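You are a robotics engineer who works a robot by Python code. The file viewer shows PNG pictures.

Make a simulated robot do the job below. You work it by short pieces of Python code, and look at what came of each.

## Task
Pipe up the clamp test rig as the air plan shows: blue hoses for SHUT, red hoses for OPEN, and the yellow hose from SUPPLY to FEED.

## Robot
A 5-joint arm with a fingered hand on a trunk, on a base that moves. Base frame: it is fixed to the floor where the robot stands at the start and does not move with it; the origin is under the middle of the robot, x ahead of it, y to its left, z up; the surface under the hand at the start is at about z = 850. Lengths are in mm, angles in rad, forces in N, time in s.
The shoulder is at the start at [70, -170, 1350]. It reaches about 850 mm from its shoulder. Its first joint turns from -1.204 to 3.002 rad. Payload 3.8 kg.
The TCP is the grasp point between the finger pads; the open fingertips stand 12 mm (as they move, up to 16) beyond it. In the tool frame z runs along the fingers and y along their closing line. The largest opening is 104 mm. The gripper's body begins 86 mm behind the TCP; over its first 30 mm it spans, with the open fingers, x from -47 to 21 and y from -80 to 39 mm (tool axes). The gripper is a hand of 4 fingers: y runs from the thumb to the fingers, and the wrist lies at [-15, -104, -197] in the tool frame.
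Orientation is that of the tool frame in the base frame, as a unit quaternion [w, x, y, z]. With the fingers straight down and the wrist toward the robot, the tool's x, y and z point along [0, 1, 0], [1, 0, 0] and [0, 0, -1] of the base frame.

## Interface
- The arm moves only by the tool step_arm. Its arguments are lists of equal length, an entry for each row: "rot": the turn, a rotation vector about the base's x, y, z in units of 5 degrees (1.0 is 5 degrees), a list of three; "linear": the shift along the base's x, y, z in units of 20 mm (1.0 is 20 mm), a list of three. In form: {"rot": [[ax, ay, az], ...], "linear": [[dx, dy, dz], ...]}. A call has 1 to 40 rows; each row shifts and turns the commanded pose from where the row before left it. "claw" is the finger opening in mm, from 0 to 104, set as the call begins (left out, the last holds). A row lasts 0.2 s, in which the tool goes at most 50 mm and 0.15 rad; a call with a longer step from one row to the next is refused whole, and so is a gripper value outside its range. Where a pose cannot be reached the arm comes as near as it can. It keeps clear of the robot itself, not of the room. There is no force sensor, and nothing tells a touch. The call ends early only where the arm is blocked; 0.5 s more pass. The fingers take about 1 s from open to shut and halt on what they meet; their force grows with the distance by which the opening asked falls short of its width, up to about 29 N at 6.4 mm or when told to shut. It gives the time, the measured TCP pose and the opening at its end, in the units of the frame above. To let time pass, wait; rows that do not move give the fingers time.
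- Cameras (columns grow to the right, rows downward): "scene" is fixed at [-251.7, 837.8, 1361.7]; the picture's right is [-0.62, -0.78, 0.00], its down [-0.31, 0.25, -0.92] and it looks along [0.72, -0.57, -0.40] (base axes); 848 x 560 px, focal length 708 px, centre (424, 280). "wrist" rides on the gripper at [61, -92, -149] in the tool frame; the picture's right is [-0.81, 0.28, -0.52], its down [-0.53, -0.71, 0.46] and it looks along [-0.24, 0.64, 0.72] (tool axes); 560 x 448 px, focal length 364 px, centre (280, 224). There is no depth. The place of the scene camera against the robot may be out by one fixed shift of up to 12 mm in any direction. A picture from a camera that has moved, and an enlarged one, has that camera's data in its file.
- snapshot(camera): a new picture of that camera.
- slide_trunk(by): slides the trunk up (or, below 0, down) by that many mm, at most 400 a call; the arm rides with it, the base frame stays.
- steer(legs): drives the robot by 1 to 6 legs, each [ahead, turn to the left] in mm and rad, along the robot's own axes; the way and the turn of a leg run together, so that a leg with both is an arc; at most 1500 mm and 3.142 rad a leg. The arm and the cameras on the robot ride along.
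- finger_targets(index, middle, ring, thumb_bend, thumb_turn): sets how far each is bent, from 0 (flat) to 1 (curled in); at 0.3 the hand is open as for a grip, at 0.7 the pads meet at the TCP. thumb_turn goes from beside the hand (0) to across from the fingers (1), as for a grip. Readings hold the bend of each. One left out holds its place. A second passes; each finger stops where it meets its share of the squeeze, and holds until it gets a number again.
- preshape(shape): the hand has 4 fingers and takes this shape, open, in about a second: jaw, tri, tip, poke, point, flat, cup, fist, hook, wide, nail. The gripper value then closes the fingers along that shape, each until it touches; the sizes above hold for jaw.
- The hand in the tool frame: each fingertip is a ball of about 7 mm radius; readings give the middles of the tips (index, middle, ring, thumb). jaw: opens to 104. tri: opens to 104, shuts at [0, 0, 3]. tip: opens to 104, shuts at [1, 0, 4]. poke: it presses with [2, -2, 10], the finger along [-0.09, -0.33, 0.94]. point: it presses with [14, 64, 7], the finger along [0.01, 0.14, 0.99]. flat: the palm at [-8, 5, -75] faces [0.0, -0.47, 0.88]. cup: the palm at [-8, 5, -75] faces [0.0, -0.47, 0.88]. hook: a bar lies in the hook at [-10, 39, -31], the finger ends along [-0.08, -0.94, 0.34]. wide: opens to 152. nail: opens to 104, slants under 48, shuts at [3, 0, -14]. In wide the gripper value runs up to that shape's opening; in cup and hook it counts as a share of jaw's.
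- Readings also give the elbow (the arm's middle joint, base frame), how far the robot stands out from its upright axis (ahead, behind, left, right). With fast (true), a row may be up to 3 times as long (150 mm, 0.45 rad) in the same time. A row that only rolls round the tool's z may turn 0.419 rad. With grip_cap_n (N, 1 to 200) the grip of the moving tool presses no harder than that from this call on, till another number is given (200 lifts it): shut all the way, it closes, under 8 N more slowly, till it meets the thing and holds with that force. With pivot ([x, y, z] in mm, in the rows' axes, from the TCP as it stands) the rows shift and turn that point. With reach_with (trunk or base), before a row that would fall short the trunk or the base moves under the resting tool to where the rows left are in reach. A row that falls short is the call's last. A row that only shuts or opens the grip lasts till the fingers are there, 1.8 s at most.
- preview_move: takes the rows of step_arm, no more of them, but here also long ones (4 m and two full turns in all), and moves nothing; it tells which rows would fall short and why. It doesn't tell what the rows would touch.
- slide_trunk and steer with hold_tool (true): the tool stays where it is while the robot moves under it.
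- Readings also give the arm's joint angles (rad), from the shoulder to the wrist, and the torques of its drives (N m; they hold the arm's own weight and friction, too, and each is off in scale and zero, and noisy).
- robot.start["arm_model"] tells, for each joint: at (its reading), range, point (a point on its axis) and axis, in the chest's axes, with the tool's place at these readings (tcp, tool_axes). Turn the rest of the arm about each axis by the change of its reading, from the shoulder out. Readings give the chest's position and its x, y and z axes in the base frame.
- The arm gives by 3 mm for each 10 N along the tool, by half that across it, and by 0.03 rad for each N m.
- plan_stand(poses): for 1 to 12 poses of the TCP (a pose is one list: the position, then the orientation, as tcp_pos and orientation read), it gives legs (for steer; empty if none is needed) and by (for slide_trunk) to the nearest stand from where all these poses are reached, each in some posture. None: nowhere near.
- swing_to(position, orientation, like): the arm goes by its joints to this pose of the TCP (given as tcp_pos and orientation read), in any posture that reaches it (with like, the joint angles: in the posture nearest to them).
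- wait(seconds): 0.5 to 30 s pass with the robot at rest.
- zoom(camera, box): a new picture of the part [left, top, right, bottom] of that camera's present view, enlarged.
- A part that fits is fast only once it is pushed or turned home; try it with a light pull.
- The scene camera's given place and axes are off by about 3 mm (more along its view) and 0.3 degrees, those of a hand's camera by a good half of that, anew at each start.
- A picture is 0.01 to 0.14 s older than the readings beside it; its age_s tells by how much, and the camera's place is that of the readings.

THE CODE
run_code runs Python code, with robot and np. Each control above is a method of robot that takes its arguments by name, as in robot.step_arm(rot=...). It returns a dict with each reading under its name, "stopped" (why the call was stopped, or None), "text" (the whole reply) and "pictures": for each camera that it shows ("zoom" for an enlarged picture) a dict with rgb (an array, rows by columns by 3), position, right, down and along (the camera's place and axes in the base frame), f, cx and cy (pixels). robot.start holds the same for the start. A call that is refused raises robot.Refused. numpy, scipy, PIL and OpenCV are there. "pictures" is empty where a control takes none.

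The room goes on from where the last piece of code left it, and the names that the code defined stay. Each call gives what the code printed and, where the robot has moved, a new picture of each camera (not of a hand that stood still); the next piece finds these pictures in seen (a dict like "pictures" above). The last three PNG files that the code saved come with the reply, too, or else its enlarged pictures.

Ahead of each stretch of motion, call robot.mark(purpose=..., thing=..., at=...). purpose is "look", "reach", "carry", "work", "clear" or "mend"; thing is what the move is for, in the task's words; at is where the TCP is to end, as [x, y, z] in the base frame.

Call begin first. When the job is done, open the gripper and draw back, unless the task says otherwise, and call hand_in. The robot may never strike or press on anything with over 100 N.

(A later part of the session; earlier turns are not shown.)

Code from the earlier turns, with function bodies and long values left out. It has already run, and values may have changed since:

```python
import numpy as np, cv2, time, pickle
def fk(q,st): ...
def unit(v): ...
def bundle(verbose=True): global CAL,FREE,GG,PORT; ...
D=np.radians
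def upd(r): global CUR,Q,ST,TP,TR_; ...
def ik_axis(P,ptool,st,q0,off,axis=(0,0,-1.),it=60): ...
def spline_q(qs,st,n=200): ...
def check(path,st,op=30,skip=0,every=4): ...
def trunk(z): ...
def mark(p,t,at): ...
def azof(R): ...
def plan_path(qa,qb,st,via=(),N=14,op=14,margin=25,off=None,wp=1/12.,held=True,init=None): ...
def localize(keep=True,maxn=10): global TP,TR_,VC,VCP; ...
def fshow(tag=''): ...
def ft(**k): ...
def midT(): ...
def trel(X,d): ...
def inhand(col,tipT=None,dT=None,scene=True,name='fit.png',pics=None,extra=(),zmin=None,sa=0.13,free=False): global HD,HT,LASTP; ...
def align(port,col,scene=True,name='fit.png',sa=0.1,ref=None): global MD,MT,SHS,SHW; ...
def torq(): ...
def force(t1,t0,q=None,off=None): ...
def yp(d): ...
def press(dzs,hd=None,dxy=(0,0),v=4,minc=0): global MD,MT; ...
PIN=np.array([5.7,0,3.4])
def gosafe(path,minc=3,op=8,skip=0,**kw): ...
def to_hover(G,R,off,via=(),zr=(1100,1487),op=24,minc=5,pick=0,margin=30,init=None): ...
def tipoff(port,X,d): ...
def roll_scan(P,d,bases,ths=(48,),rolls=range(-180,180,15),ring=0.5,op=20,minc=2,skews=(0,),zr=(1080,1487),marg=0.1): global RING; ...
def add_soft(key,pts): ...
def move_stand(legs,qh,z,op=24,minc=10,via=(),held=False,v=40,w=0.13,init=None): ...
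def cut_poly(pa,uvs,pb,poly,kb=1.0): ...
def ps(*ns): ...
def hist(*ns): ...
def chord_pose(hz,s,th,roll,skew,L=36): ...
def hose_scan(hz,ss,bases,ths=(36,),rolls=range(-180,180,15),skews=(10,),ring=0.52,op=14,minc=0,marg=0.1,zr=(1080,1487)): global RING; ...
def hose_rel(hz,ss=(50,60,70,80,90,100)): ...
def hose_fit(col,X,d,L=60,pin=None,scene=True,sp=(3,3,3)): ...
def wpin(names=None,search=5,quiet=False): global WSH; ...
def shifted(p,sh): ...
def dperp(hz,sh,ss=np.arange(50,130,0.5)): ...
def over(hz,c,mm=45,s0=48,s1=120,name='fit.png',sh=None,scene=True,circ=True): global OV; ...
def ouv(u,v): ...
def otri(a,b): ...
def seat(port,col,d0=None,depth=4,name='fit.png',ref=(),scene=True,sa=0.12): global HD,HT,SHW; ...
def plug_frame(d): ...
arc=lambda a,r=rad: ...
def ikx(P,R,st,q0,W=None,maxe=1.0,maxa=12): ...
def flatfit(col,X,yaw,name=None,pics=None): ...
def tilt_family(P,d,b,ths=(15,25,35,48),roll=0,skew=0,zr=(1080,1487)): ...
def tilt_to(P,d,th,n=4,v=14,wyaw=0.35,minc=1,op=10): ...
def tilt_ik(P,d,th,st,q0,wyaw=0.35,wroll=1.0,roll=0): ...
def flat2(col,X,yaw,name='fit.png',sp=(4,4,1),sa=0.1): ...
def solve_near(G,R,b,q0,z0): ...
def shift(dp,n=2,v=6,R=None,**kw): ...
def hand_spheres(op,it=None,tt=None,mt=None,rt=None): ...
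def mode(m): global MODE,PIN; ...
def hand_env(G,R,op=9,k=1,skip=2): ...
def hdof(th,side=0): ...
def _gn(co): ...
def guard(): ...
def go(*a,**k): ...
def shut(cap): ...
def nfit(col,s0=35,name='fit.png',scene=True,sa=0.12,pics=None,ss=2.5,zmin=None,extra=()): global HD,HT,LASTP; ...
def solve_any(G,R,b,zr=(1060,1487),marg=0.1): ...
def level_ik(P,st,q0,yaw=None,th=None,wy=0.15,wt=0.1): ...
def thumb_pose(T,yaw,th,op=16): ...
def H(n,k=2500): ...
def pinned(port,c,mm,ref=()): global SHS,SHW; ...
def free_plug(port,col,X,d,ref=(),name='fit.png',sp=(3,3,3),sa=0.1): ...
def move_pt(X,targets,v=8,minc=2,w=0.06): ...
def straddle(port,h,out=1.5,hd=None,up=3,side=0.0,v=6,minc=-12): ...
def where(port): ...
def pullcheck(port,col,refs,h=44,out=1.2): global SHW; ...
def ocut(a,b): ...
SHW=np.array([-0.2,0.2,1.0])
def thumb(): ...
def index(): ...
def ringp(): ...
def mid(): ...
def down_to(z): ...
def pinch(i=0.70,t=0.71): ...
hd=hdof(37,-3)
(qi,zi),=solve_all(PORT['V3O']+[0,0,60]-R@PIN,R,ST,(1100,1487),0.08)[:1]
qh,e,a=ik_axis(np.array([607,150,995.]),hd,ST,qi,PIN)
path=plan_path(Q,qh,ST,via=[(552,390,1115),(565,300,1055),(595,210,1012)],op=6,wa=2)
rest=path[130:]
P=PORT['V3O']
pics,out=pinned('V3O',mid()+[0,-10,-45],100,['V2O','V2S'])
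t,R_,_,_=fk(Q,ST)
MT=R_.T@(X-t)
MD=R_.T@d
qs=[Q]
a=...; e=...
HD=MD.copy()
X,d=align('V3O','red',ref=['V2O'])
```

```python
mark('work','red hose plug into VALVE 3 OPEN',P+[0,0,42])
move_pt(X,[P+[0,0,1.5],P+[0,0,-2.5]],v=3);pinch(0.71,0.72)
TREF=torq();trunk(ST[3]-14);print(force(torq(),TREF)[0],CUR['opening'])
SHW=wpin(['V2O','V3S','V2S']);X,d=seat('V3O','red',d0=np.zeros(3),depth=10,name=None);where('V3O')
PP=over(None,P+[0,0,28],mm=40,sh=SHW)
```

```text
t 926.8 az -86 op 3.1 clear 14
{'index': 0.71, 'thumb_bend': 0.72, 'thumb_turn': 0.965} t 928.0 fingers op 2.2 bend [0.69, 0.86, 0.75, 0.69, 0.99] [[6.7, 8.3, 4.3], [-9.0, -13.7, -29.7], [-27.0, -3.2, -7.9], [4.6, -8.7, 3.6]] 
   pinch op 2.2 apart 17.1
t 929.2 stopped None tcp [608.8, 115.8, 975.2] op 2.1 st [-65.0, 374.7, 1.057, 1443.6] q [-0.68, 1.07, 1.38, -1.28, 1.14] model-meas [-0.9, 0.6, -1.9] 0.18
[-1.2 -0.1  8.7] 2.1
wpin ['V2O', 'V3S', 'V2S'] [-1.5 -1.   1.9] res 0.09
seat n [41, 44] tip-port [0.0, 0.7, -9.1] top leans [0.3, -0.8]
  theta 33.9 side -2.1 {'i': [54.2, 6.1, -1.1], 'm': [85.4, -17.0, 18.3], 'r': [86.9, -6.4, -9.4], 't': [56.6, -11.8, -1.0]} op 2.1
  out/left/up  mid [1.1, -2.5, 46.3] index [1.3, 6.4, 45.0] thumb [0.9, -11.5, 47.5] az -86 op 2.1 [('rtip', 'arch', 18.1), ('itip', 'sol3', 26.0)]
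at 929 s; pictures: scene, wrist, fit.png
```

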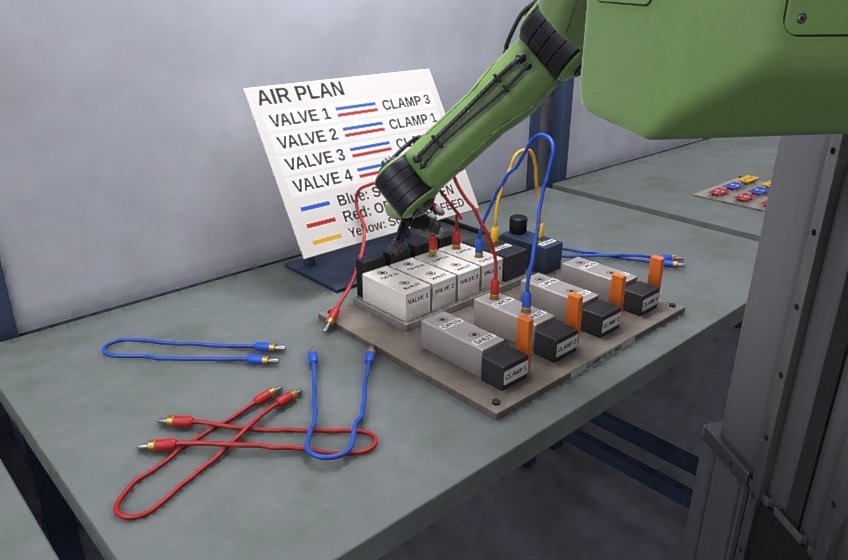

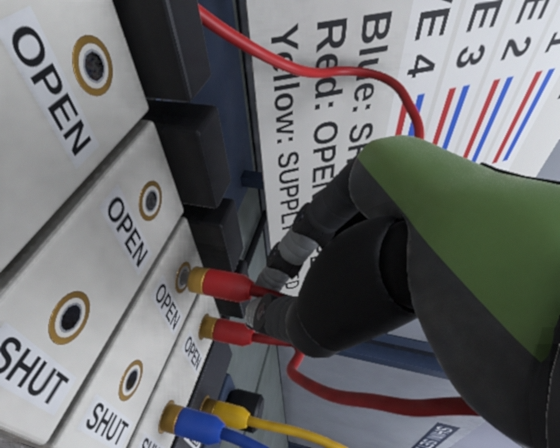

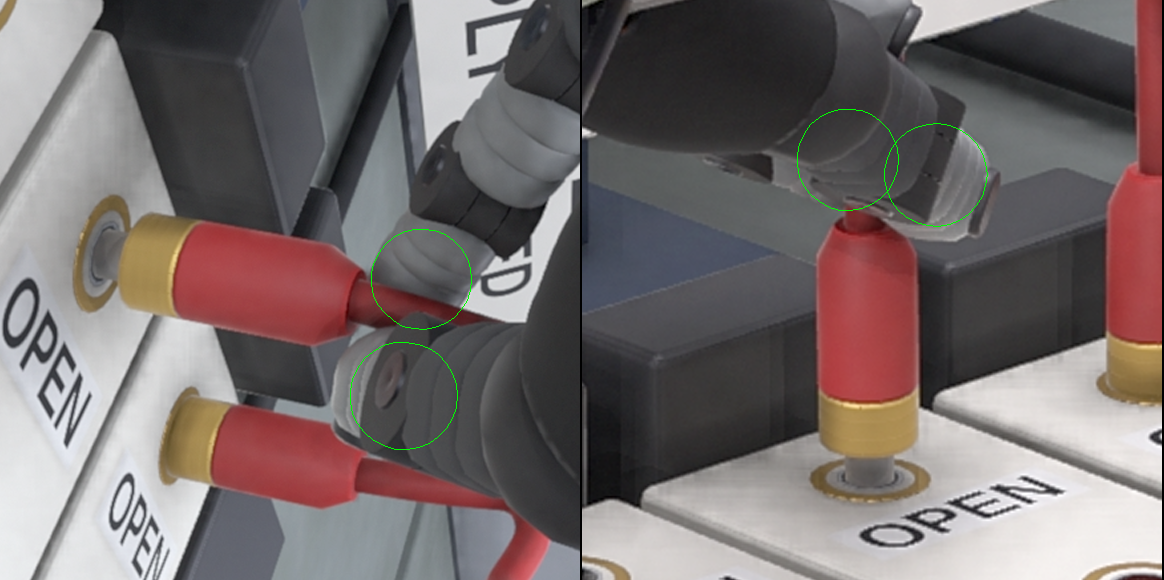

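```python
def ol():
    a=D(azof(TR_));o=np.array([np.cos(a),np.sin(a),0]);return o,np.array([-o[1],o[0],0])
o,l=ol();w=-o*1.8+l*1.2
press([-0.5,-1.5],dxy=w[:2],minc=-5)
trunk(ST[3]-13);print(force(torq(),TREF)[0],CUR['opening'])
SHW=wpin(['V2O','V3S','V2S']);X,d=seat('V3O','red',d0=np.zeros(3),depth=14,name=None);where('V3O')
PP=over(None,P+[0,0,24],mm=40,sh=SHW)
```

```text
t 929.9 tcp [608.5, 117.3, 974.6] op 2.1 torq [-1.23  9.55  2.37  0.93  0.38] F [ 1.5 -2.2  9.2]
t 930.8 stopped None tcp [610.4, 116.4, 965.3] op 2.1 st [-67.5, 375.1, 1.057, 1432.0] q [-0.65, 1.06, 1.36, -1.3, 1.11] model-meas [-2.1, 0.8, -1.7] 0.25
[ 4.9 -4.8 24.7] 2.1
wpin ['V2O', 'V3S', 'V2S'] [-1.1 -0.9  0.2] res 0.1
seat n [22, 26] tip-port [0.7, -0.1, -14.7] top leans [-2.0, 2.0]
  theta 36.4 side -0.4 {'i': [47.5, 8.3, 0.8], 'm': [81.2, -13.4, 15.4], 'r': [80.9, -2.5, -12.1], 't': [51.3, -7.8, -3.2]} op 2.1
  out/left/up  mid [-0.5, -0.7, 34.7] index [-2.2, 7.4, 33.0] thumb [1.3, -8.9, 36.4] az -87 op 2.1 [('itip', 'sol3', 17.9), ('idip', 'sol3', 18.3)]
at 931 s; pictures: scene, wrist, fit.png
```

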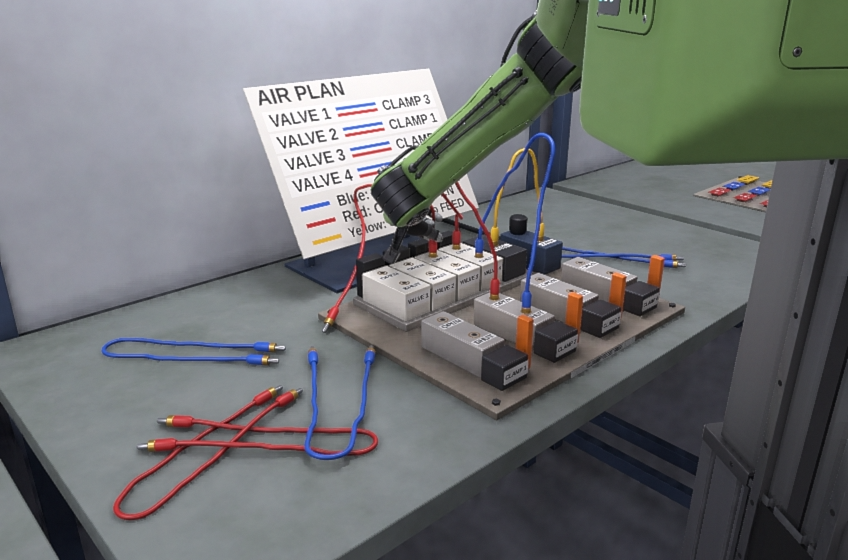

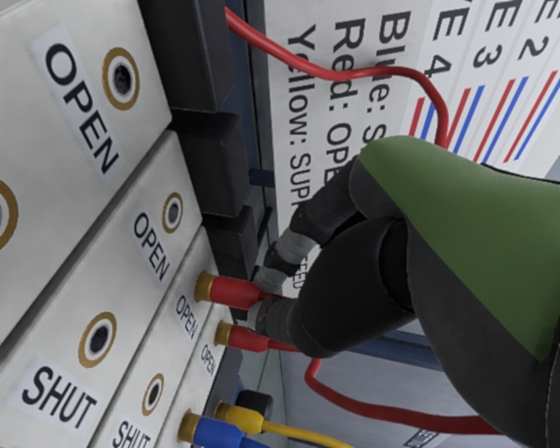

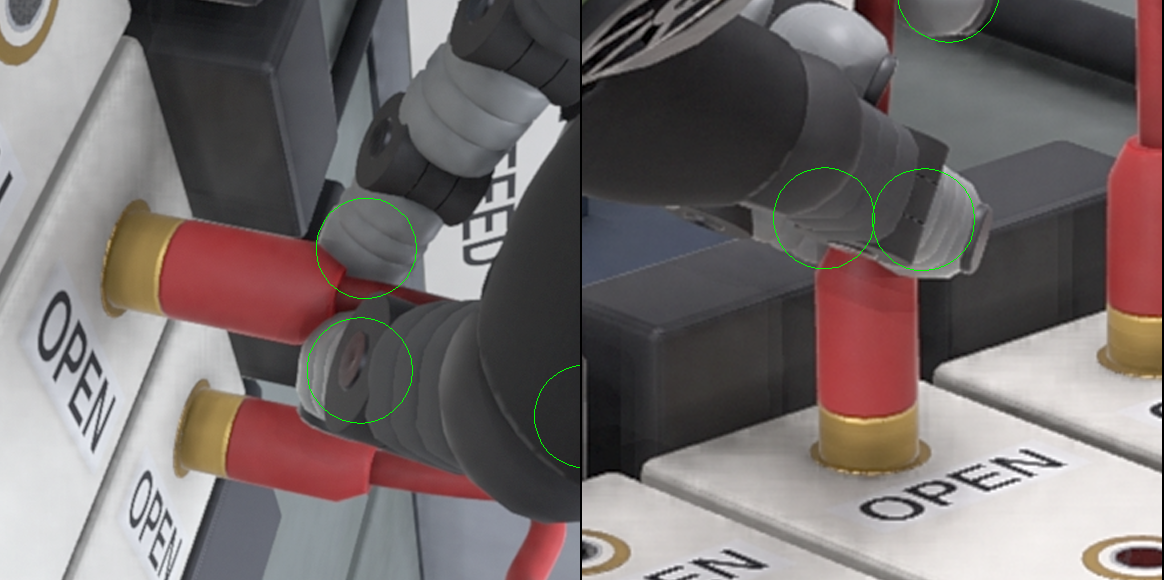

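```python
code='''
def lift_check(port,col,dz=25,refs=None):
    global SHW
    mark('work',f'{col} hose plug in {port}, pull check',PORT[port]+[0,0,48])
    trunk(ST[3]+dz);print('PULL',force(torq(),TREF)[0],'op',CUR['opening'])
    if refs: SHW=wpin(refs)
    seat(port,col,d0=np.zeros(3),depth=15,sa=0.05,name=None);where(port)
    return over(None,PORT[port]+[0,0,25],mm=40,sh=SHW)
def ol():
    a=D(azof(TR_));o=np.array([np.cos(a),np.sin(a),0]);return o,np.array([-o[1],o[0],0])
'''
exec(code);open('lib69.py','a').write(code)
PP=lift_check('V3O','red',26,['V2O','V3S','V2S'])
```

```text
t 931.8 stopped None tcp [608.5, 119.4, 986.0] op 0.8 st [-65.0, 375.7, 1.058, 1456.5] q [-0.66, 1.06, 1.37, -1.29, 1.12] model-meas [-0.8, -0.1, -0.6] 0.08
PULL [-0.5  0.  -0. ] op 0.8
wpin ['V2O', 'V3S', 'V2S'] [ 0.7 -2.6  0.1] res 0.34
seat n [10, 8] tip-port [2.0, 1.8, 2.4] top leans [-5.6, 16.6]
  theta 51.9 side 3.3 {'i': [50.2, 9.8, -16.3], 'm': [86.0, -9.3, -8.0], 'r': [79.2, 2.5, -33.7], 't': [50.0, -5.8, -15.3]} op 0.8
  out/left/up  mid [-1.3, -0.4, 55.0] index [-0.9, 7.3, 55.9] thumb [-1.8, -8.1, 54.0] az -87 op 0.8 [('rtip', 'arch', 16.1), ('palm2', 'arch', 25.8)]
at 933 s; pictures: scene, wrist, fit.png
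```

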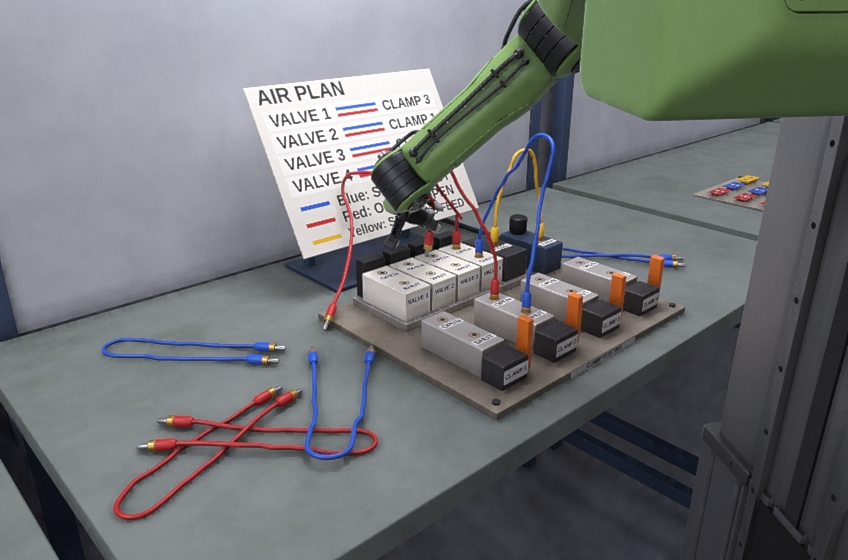

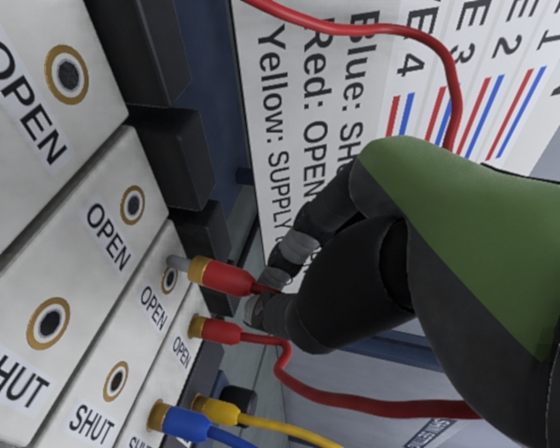

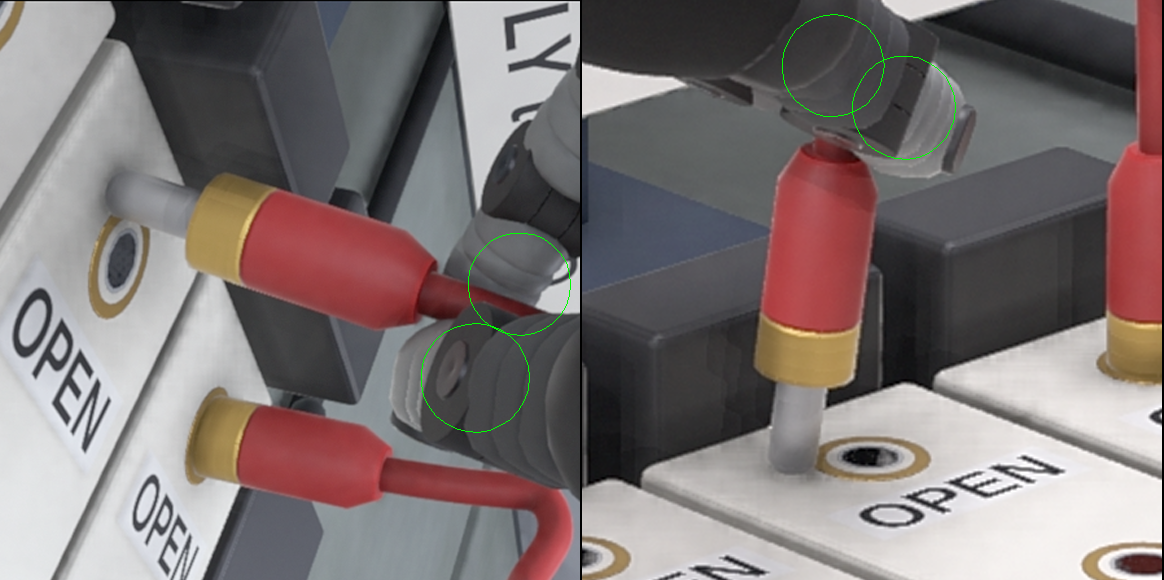

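```python
mark('mend','red hose plug for VALVE 3 OPEN',P+[0,0,60]);fshow()
X=otri((113,192),(791,470));X2=otri((424,293),(829,147));d=unit(X-X2)
X,d=free_plug('V3O','red',X,d,ref=['V2O'],sp=(1.5,1.5,1),sa=0.05);trel(X-SHW,d);where('V3O')
```

```text
t 931.8 fingers op 0.8 bend [0.7, 0.86, 0.75, 0.7, 0.99] [[5.3, 7.2, 2.9], [-9.5, -13.9, -29.4], [-26.0, -1.7, -8.7], [6.8, -8.3, 3.2]] 
   tri [610.5 129.7 925.6] gap 0.1
   tri [608.  124.9 971.2] gap 2.4
n [57, 45] shifts [[0.0, -0.4, 1.7], [-0.0, -0.0, -0.1]] tip-port [3.9, 11.3, -0.7] tilt [2.4, 7.6]
  theta 27.2 side 0.9 {'i': [58.6, 5.1, -0.2], 'm': [86.9, -15.6, 21.8], 'r': [91.9, -3.3, -4.2], 't': [57.4, -10.4, 0.3]} op 0.8
  out/left/up  mid [-3.5, -1.0, 56.5] index [-3.1, 6.8, 57.5] thumb [-4.0, -8.7, 55.6] az -87 op 0.8 [('rtip', 'arch', 16.1), ('palm2', 'arch', 25.8)]
at 933 s; pictures: fit.png
```

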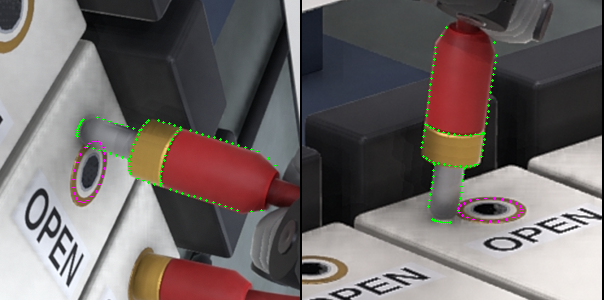

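```python
ft(index=0.655,thumb_bend=0.67,thumb_turn=0.965);upd(robot.wait(seconds=0.5))
o,l=ol();m=mid();move_pt(m,[m-o*4.0+l*1.0],v=4)
X,d=free_plug('V3O','red',X,d,ref=['V2O'],sp=(2,2,1),sa=0.08,name=None);trel(X-SHW,d);where('V3O')
PP=over(lambda s:(X-d*s,),P+[0,8,38],mm=45,s0=0,s1=90,sh=SHW)
```

```text
{'index': 0.655, 'thumb_bend': 0.67, 'thumb_turn': 0.965} t 933.5 fingers op 11.1 bend [0.65, 0.86, 0.75, 0.67, 0.99] [[6.0, 14.0, 4.7], [-9.5, -13.9, -29.4], [-26.0, -1.7, -8.7], [3.4, -11.4, 3.2]] 
t 934.7 az -87 op 11.1 clear 18
n [57, 41] shifts [[-1.9, -2.0, 0.9], [-0.1, -0.0, -0.1]] tip-port [3.6, 10.9, -0.8] tilt [3.6, 4.9]
  theta 30.0 side 2.0 {'i': [52.9, 14.0, -2.6], 'm': [84.3, -12.8, 19.2], 'r': [87.7, -2.4, -7.1], 't': [56.3, -12.6, -3.2]} op 11.1
  out/left/up  mid [-3.3, 1.1, 53.3] index [-3.5, 14.5, 52.5] thumb [-3.1, -12.3, 54.1] az -87 op 11.1 [('rtip', 'arch', 19.7), ('palm2', 'arch', 29.3)]
at 935 s; pictures: scene, wrist, fit.png
```

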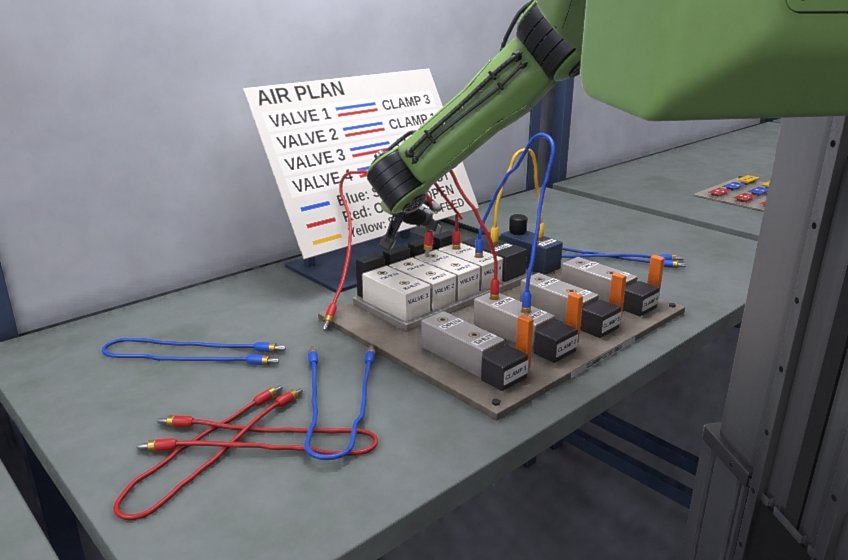

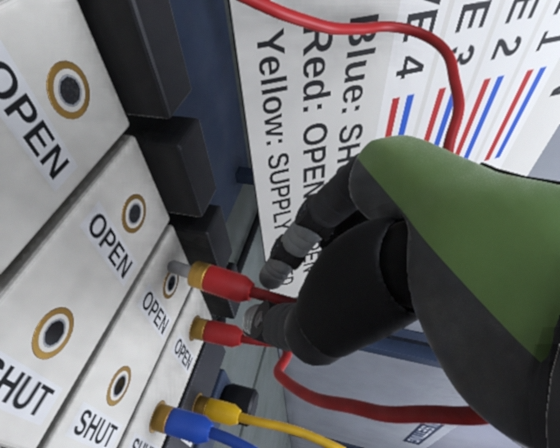

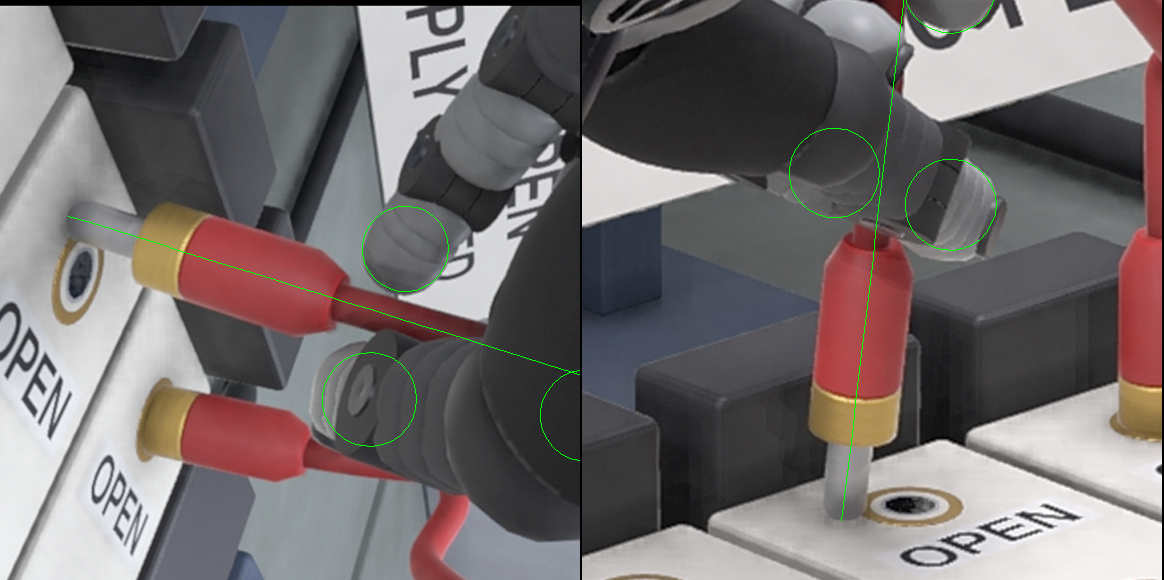

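```python
m=mid();move_pt(m,[m-o*3.0+[0,0,2.2]],v=4);ft(ring=0.74);upd(robot.wait(seconds=0.5))
X,d=free_plug('V3O','red',X,d,ref=['V2O'],sp=(1.5,1.5,1),sa=0.06,name=None);trel(X-SHW,d)
ok=pinch();RING=np.array(CUR['fingertips'][2])
if CUR['opening']>2.5:
    X,d=free_plug('V3O','red',X,d,ref=['V2O'],sp=(1.5,1.5,1),sa=0.06,name=None)
    move_pt(X,[X+[0,-1,4],P+[0.5,2,4.5],P+[0,0,3.5]],v=6);upd(robot.wait(seconds=0.5))
    HT=TR_.T@(P+[0,0,3.5]-TP);HD=TR_.T@d;X,d=align('V3O','red',ref=['V2O'],sa=0.1)
```

```text
t 935.4 az -87 op 11.5 clear 20
{'ring': 0.74} t 936.3 fingers op 11.6 bend [0.65, 0.86, 0.74, 0.67, 0.99] [[6.0, 14.0, 4.7], [-9.5, -13.9, -29.4], [-26.2, -1.9, -7.1], [3.5, -12.7, 4.0]] 
n [50, 42] shifts [[-1.1, -1.3, 0.8], [-0.2, -0.2, -0.1]] tip-port [-2.7, 6.6, 0.7] tilt [-1.8, -1.3]
  theta 36.1 side -3.7 {'i': [54.3, 15.5, -2.6], 'm': [85.1, -14.5, 15.8], 'r': [86.2, -2.5, -12.0], 't': [55.0, -11.3, -3.5]} op 11.6
{'index': 0.7, 'thumb_bend': 0.71, 'thumb_turn': 0.965} t 937.7 fingers op 3.9 bend [0.68, 0.86, 0.74, 0.7, 1.0] [[6.1, 8.5, 3.9], [-9.5, -13.9, -29.4], [-26.2, -1.9, -7.1], [4.3, -9.1, 3.0]] 
   pinch op 3.9 apart 17.7
n [49, 48] shifts [[-1.1, -1.2, 0.8], [-0.1, -0.0, -0.1]] tip-port [3.7, 7.3, 0.7] tilt [1.5, 0.6]
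t 939.3 az -84 op 3.9 clear 16
t 940.2 n [59, 43] tip [610.1, 117.2, 927.4] yaw/pitch 22 -87.7 | theta 34.5 side 0.3 op 3.9 s/y/deep {'i': [53.1, 6.7, -1.7], 'm': [84.9, -15.2, -20.7], 'r': [86.0, -3.6, 7.3], 't': [55.2, -10.8, -1.7]}
   cam shifts [[-0.7, -0.8, 0.1], [-0.0, -0.0, -0.1]] tip-port [0.77, 0.78, 3.0] tilt [2.1, 0.8]
at 941 s; pictures: scene, wrist, fit.png
```

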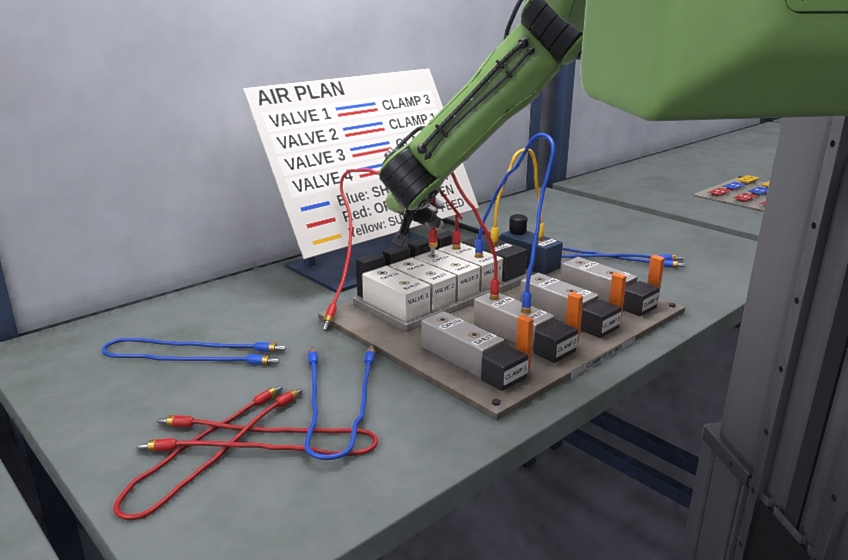

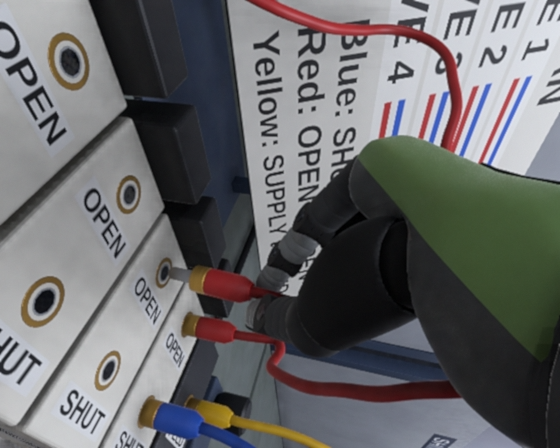

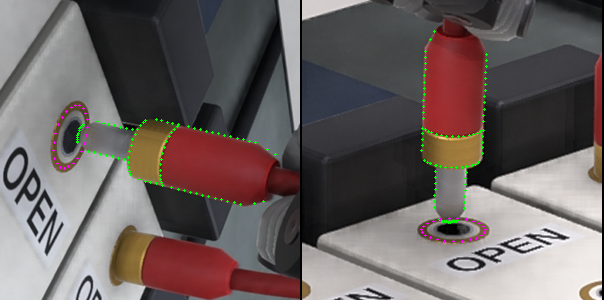

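```python
mark('work','red hose plug into VALVE 3 OPEN',P+[0,0,40])
move_pt(X,[P+[0,0,1.5],P+[0.5,-0.3,-2.5]],v=3)
TREF=torq();trunk(ST[3]-13);print(force(torq(),TREF)[0],CUR['opening'])
SHW=wpin(['V2O','V3S','V2S']);X,d=seat('V3O','red',d0=np.zeros(3),depth=10,name=None);where('V3O')
PP=over(None,P+[0,0,28],mm=40,sh=SHW)
```

```text
t 941.6 az -87 op 3.9 clear 16
t 942.5 stopped None tcp [606.1, 117.4, 971.5] op 4.2 st [-65.6, 375.5, 1.057, 1445.1] q [-0.67, 1.06, 1.38, -1.29, 1.13] model-meas [-2.1, 0.9, 1.1] 0.12
[ 1.6 -0.6  8.6] 4.2
wpin ['V2O', 'V2S'] [-1.9 -2.7  1.9] res 0.07
seat n [45, 39] tip-port [0.5, 0.3, -6.8] top leans [-5.3, 1.1]
  theta 36.3 side 3.3 {'i': [46.8, 7.4, -2.1], 'm': [81.9, -13.0, 15.0], 'r': [80.5, 0.0, -13.6], 't': [51.3, -10.7, -3.0]} op 4.2
  out/left/up  mid [1.0, -5.6, 41.9] index [0.8, 3.6, 40.5] thumb [1.2, -14.8, 43.3] az -87 op 4.2 [('rtip', 'arch', 18.8), ('itip', 'sol3', 27.5)]
at 943 s; pictures: scene, wrist, fit.png
```

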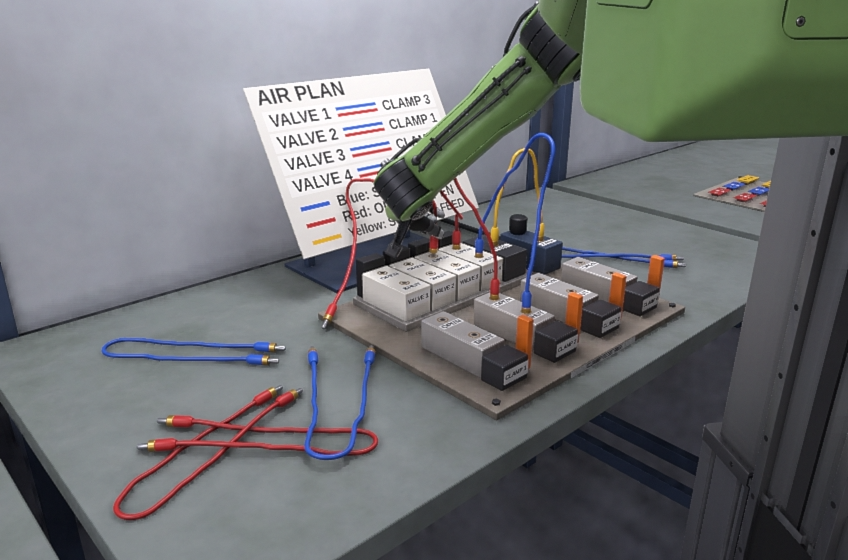

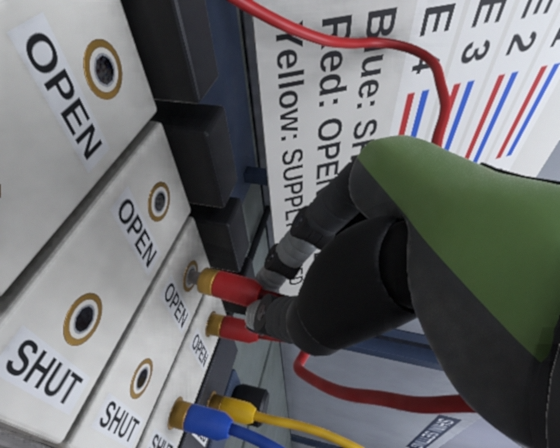

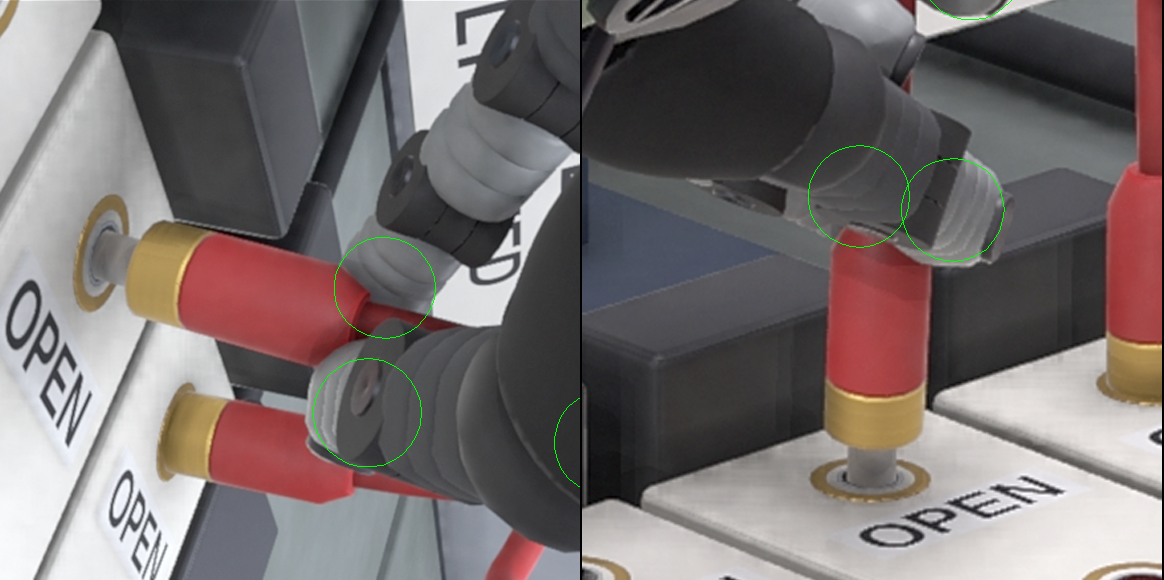

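```python
o,l=ol();w=l*4.5
press([0,-0.5],dxy=w[:2],minc=-5);pinch(0.712,0.722)
trunk(ST[3]-9);print(force(torq(),TREF)[0],CUR['opening'])
SHW=wpin(['V2O','V3S','V2S']);X,d=seat('V3O','red',d0=np.zeros(3),depth=12,name=None);where('V3O')
PP=over(None,P+[0,0,24],mm=40,sh=SHW)
```

```text
t 943.6 tcp [608.7, 117.0, 971.2] op 3.3 torq [-1.2  12.07  1.26  0.28  0.25] F [ 0.5 -0.8  4.8]
{'index': 0.712, 'thumb_bend': 0.722, 'thumb_turn': 0.965} t 944.8 fingers op 1.5 bend [0.65, 0.86, 0.74, 0.71, 1.0] [[7.3, 11.0, 4.8], [-10.0, -13.3, -30.3], [-25.9, -0.8, -6.0], [3.6, -5.8, 2.0]] 
   pinch op 1.5 apart 18.6
t 946.2 stopped None tcp [611.6, 114.8, 963.3] op 6.7 st [-63.4, 374.0, 1.057, 1433.8] q [-0.65, 1.05, 1.35, -1.29, 1.11] model-meas [-0.3, -0.3, 0.2] 0.15
[ 0.8 -3.5 10.6] 6.7
wpin ['V2O', 'V3S', 'V2S'] [-0.7 -0.9  0.7] res 0.06
seat n [36, 37] tip-port [0.3, 0.5, -9.1] top leans [-1.2, 3.0]
  theta 37.6 side -0.9 {'i': [40.5, 12.1, -4.2], 'm': [75.1, -12.5, 13.0], 'r': [72.5, 1.0, -16.6], 't': [42.7, -9.8, -6.3]} op 6.7
  out/left/up  mid [2.5, 0.6, 32.8] index [1.8, 11.6, 31.8] thumb [3.3, -10.5, 33.7] az -87 op 6.7 [('itip', 'sol3', 16.0), ('idip', 'sol3', 17.4)]
at 947 s; pictures: scene, wrist, fit.png
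```

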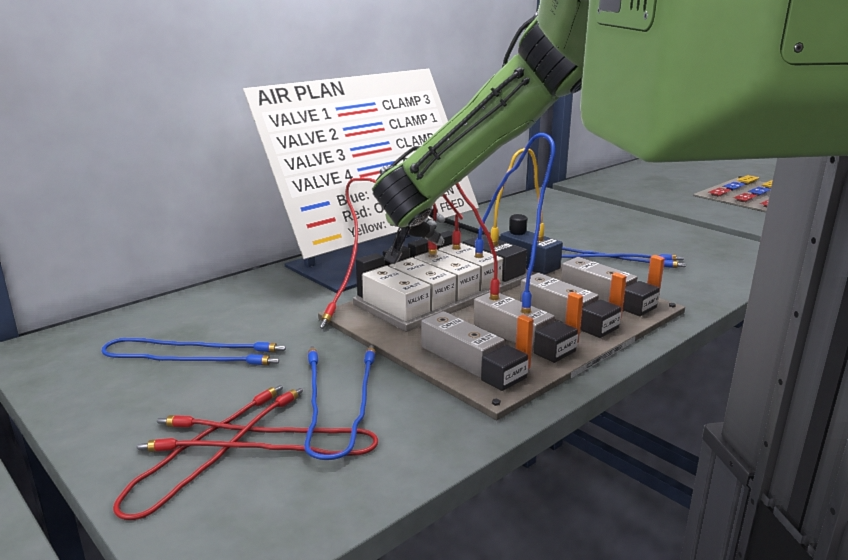

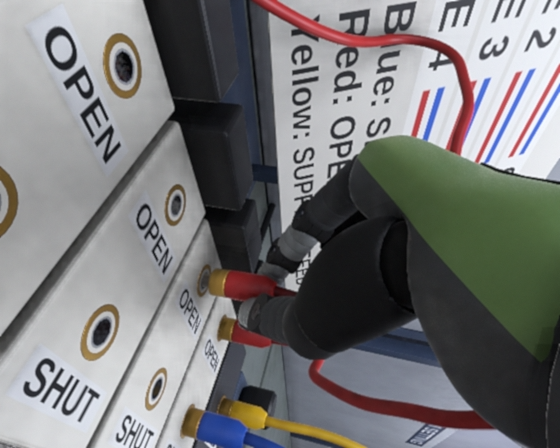

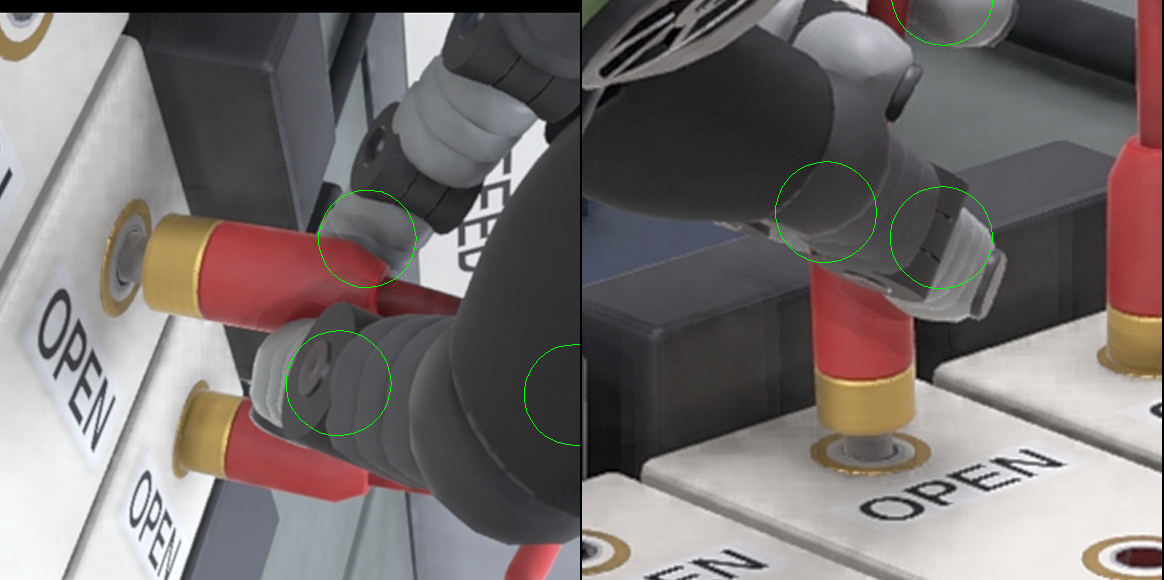

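```python
ft(index=0.635,thumb_bend=0.65,thumb_turn=0.965,ring=0.62);upd(robot.wait(seconds=0.5));RING=np.array(CUR['fingertips'][2])
trunk(ST[3]+6);SHW=np.array([-0.8,-0.9,0.6])
straddle('V3O',47.5,out=1.0)
SHW=wpin(['V2O','V3S','V2S']);X,d=seat('V3O','red',d0=np.zeros(3),depth=9,name=None);where('V3O')
PP=over(None,P+[0,0,32],mm=40,sh=SHW)
```

```text
{'index': 0.635, 'thumb_bend': 0.65, 'thumb_turn': 0.965, 'ring': 0.62} t 947.6 fingers op 16.8 bend [0.63, 0.86, 0.62, 0.64, 0.99] [[5.9, 15.9, 3.0], [-9.1, -14.1, -29.6], [-26.8, 18.2, -0.5], [5.3, -16.4, 3.7]] 
t 949.5 stopped None tcp [610.7, 115.9, 966.0] op 16.7 st [-63.3, 373.8, 1.057, 1436.6] q [-0.65, 1.05, 1.36, -1.29, 1.12] model-meas [-0.3, -0.3, -1.0] 0.06
t 951.1 tcp [609.4, 117.3, 977.4] op 16.7 torq [-0.24 14.97  0.54 -0.39  0.05] F [-0.6 -0.7 -1.1]
wpin ['V2O', 'V3S', 'V2S'] [-0.3 -1.1  0.7] res 0.08
seat n [44, 44] tip-port [0.0, 0.9, -9.5] top leans [1.7, -0.8]
  theta 30.2 side -2.7 {'i': [57.3, 14.1, 0.0], 'm': [85.3, -17.3, 20.7], 'r': [87.4, 15.0, -13.4], 't': [57.2, -17.1, -0.2]} op 16.7
  out/left/up  mid [-0.1, 0.2, 47.8] index [-0.1, 15.8, 47.4] thumb [-0.2, -15.4, 48.3] az -90 op 16.7 [('itip', 'sol3', 27.1), ('idip', 'sol3', 28.6)]
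at 951 s; pictures: scene, wrist, fit.png
```

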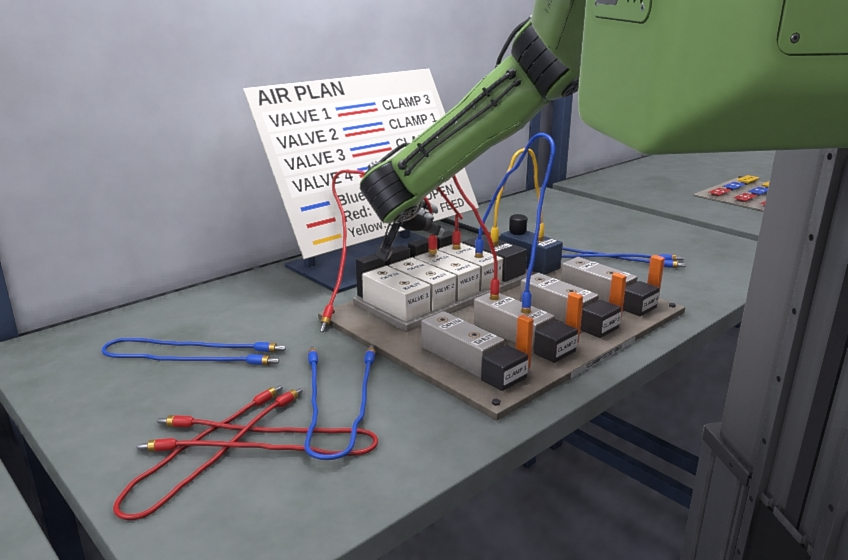

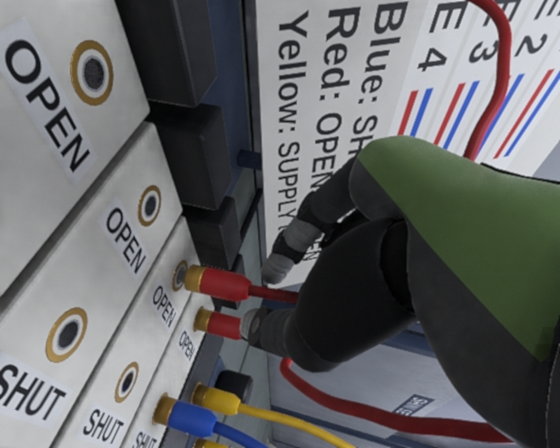

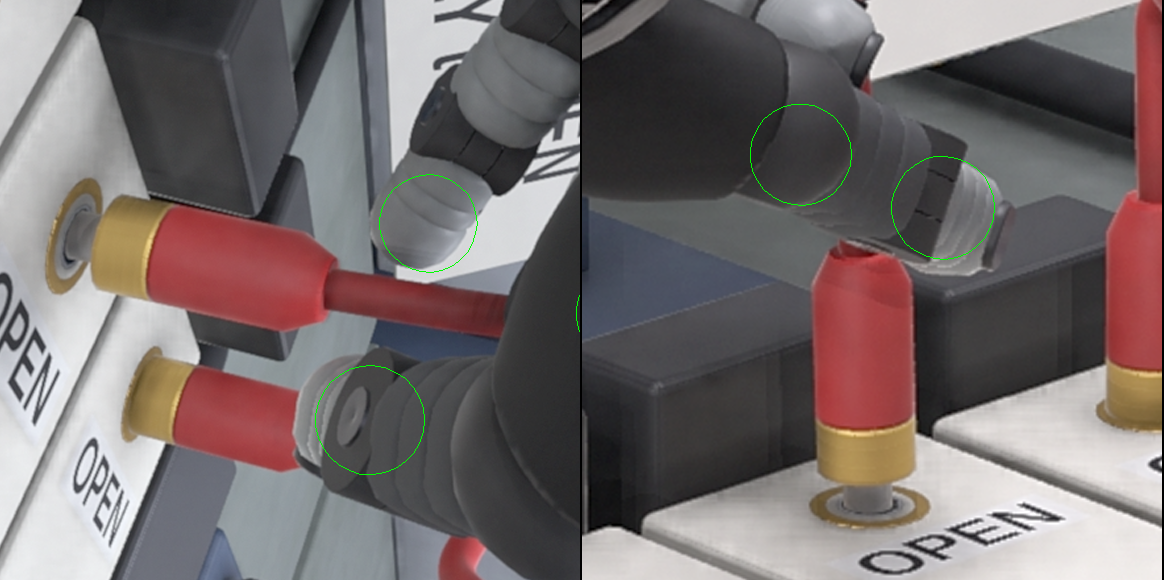

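```python
assert pinch(0.71,0.72) and CUR['opening']>2.8
TREF=torq();trunk(ST[3]-13);print(force(torq(),TREF)[0],CUR['opening']);where('V3O')
o,l=ol();m=mid()+SHW;w=P-m+o*0.3
if np.hypot(*w[:2])>1.2: press([-0.3,-0.8],dxy=w[:2]*0.8,minc=-5)
trunk(ST[3]-11);upd(robot.wait(seconds=0.5));print(force(torq(),TREF)[0],CUR['opening'])
SHW=wpin(['V2O','V3S','V2S']);X,d=seat('V3O','red',d0=np.zeros(3),depth=14,name=None);where('V3O')
PP=over(None,P+[0,0,24],mm=40,sh=SHW)
```

```text
{'index': 0.71, 'thumb_bend': 0.72, 'thumb_turn': 0.965} t 952.2 fingers op 3.1 bend [0.68, 0.86, 0.62, 0.7, 0.99] [[5.4, 9.1, 4.1], [-9.1, -14.1, -29.6], [-26.8, 18.2, -0.5], [4.3, -9.9, 3.5]] 
   pinch op 3.1 apart 19.0
t 953.6 stopped None tcp [609.4, 116.2, 967.9] op 2.7 st [-65.7, 374.1, 1.057, 1428.4] q [-0.58, 1.04, 1.34, -1.38, 1.03] model-meas [-1.2, -0.6, -0.6] 0.16
[ 1.1 -1.9 10.7] 2.7
  out/left/up  mid [2.2, -0.5, 38.8] index [2.0, 8.2, 38.1] thumb [2.5, -9.2, 39.5] az -90 op 2.7 [('idip', 'sol3', 20.6), ('itip', 'sol3', 20.9)]
t 954.1 tcp [608.4, 114.9, 965.9] op 1.5 torq [0.45 8.61 2.88 1.9  0.55] F [-0.3 -3.9 14.2]
t 955.0 stopped None tcp [609.4, 115.9, 957.2] op 6.1 st [-65.3, 374.8, 1.057, 1419.0] q [-0.55, 1.02, 1.31, -1.39, 1.01] model-meas [-0.0, -0.2, -0.1] 0.23
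[ 1.4 -7.4 16.5] 5.8
wpin ['V2O', 'V3S', 'V2S'] [-1.  -1.4  1. ] res 0.07
seat n [30, 22] tip-port [0.7, -0.6, -14.7] top leans [-0.7, 3.5]
  theta 34.3 side 0.1 {'i': [38.2, 9.9, -4.7], 'm': [74.7, -15.1, 12.7], 'r': [70.7, 16.8, -20.6], 't': [44.1, -10.7, -7.5]} op 5.8
  out/left/up  mid [4.1, -0.3, 26.8] index [3.0, 10.1, 23.9] thumb [5.2, -10.7, 29.6] az -92 op 5.8 [('idip', 'sol3', 10.2), ('itip', 'sol3', 13.3)]
at 956 s; pictures: scene, wrist, fit.png
```

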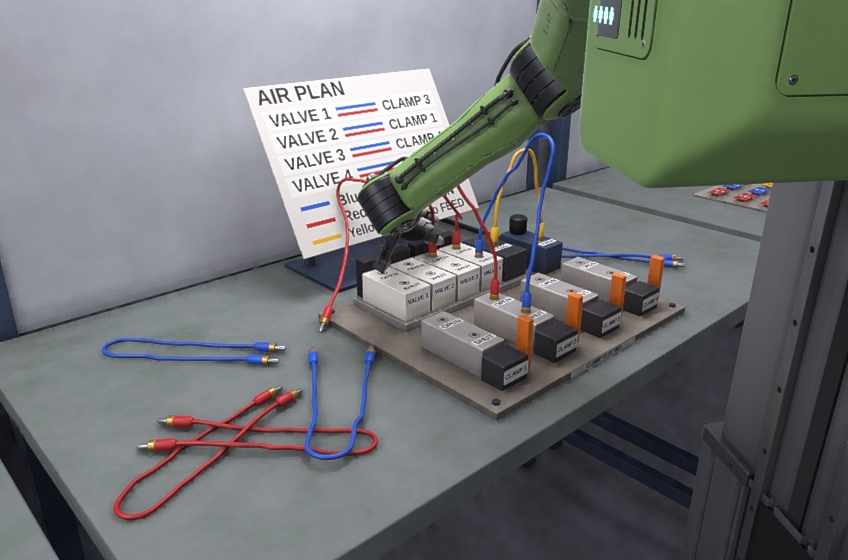

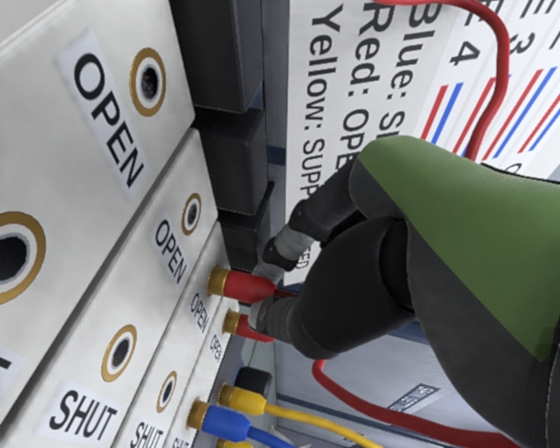

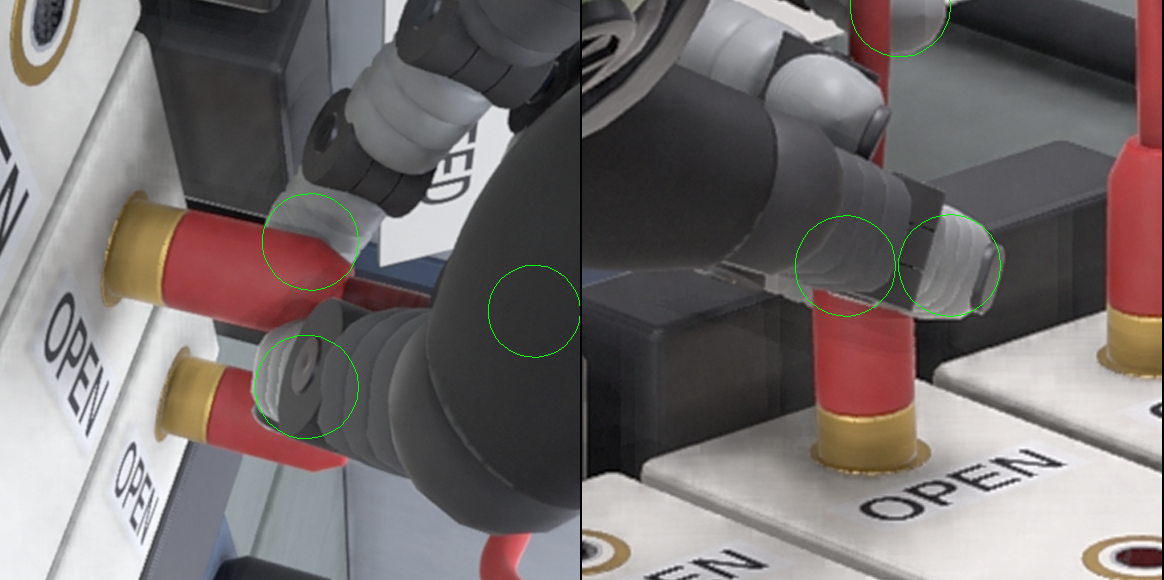

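```python
ft(index=0.635,thumb_bend=0.65,thumb_turn=0.965);upd(robot.wait(seconds=0.5));trunk(ST[3]+14);SHW=np.array([-0.6,-1.0,0.7])
pullcheck('V3O','red',None,h=44,out=0.8)
PP=over(None,P+[0,0,25],mm=40,sh=SHW)
```

```text
{'index': 0.635, 'thumb_bend': 0.65, 'thumb_turn': 0.965} t 957.1 fingers op 13.1 bend [0.63, 0.86, 0.62, 0.65, 0.99] [[10.6, 12.6, 5.3], [-8.7, -13.6, -30.2], [-26.5, 18.0, -0.4], [4.6, -14.8, 3.3]] 
t 958.5 stopped None tcp [610.3, 118.3, 966.0] op 13.4 st [-62.9, 373.9, 1.057, 1428.1] q [-0.56, 1.03, 1.32, -1.39, 1.02] model-meas [-0.7, -1.0, -0.9] 0.2
{'index': 0.635, 'thumb_bend': 0.65, 'thumb_turn': 0.965} t 959.5 fingers op 16.3 bend [0.62, 0.86, 0.62, 0.65, 0.99] [[5.7, 16.5, 4.3], [-8.7, -13.6, -30.2], [-26.5, 18.0, -0.4], [4.6, -14.8, 3.3]] 
t 961.2 tcp [608.3, 115.9, 974.3] op 16.3 torq [-0.73 14.61  0.37 -0.53  0.11] F [0.  0.2 0.3]
  out/left/up  mid [2.0, -0.8, 44.3] index [2.3, 14.9, 43.8] thumb [1.7, -16.4, 44.7] az -86 op 16.3 [('itip', 'sol3', 25.9), ('idip', 'sol3', 27.1)]
{'index': 0.7, 'thumb_bend': 0.71} t 962.2 fingers op 4.0 bend [0.67, 0.86, 0.62, 0.7, 0.99] [[6.1, 9.4, 4.6], [-8.7, -13.6, -30.2], [-26.5, 18.0, -0.4], [5.0, -8.7, 3.0]] 
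t 963.5 stopped None tcp [608.7, 117.4, 981.3] op 3.8 st [-63.4, 373.2, 1.057, 1438.4] q [-0.68, 1.08, 1.42, -1.35, 1.09] model-meas [-0.8, -1.1, 2.2] 0.16
PULL [ 0.3 -0.8 -5. ] 3.8
  out/left/up  mid [0.3, -0.7, 50.9] index [0.8, 8.3, 50.2] thumb [-0.2, -9.8, 51.6] az -86 op 3.8 [('mtip', 'arch', 30.1), ('palm2', 'arch', 31.0)]
seat n [25, 29] tip-port [0.1, 0.6, -15.0] top leans [0.8, -0.8]
  theta 30.3 side -1.6 {'i': [65.3, 7.4, -0.4], 'm': [94.9, -16.4, 22.2], 'r': [96.2, 15.1, -12.5], 't': [66.5, -10.7, 0.5]} op 3.8
at 964 s; pictures: scene, wrist, fit.png
```

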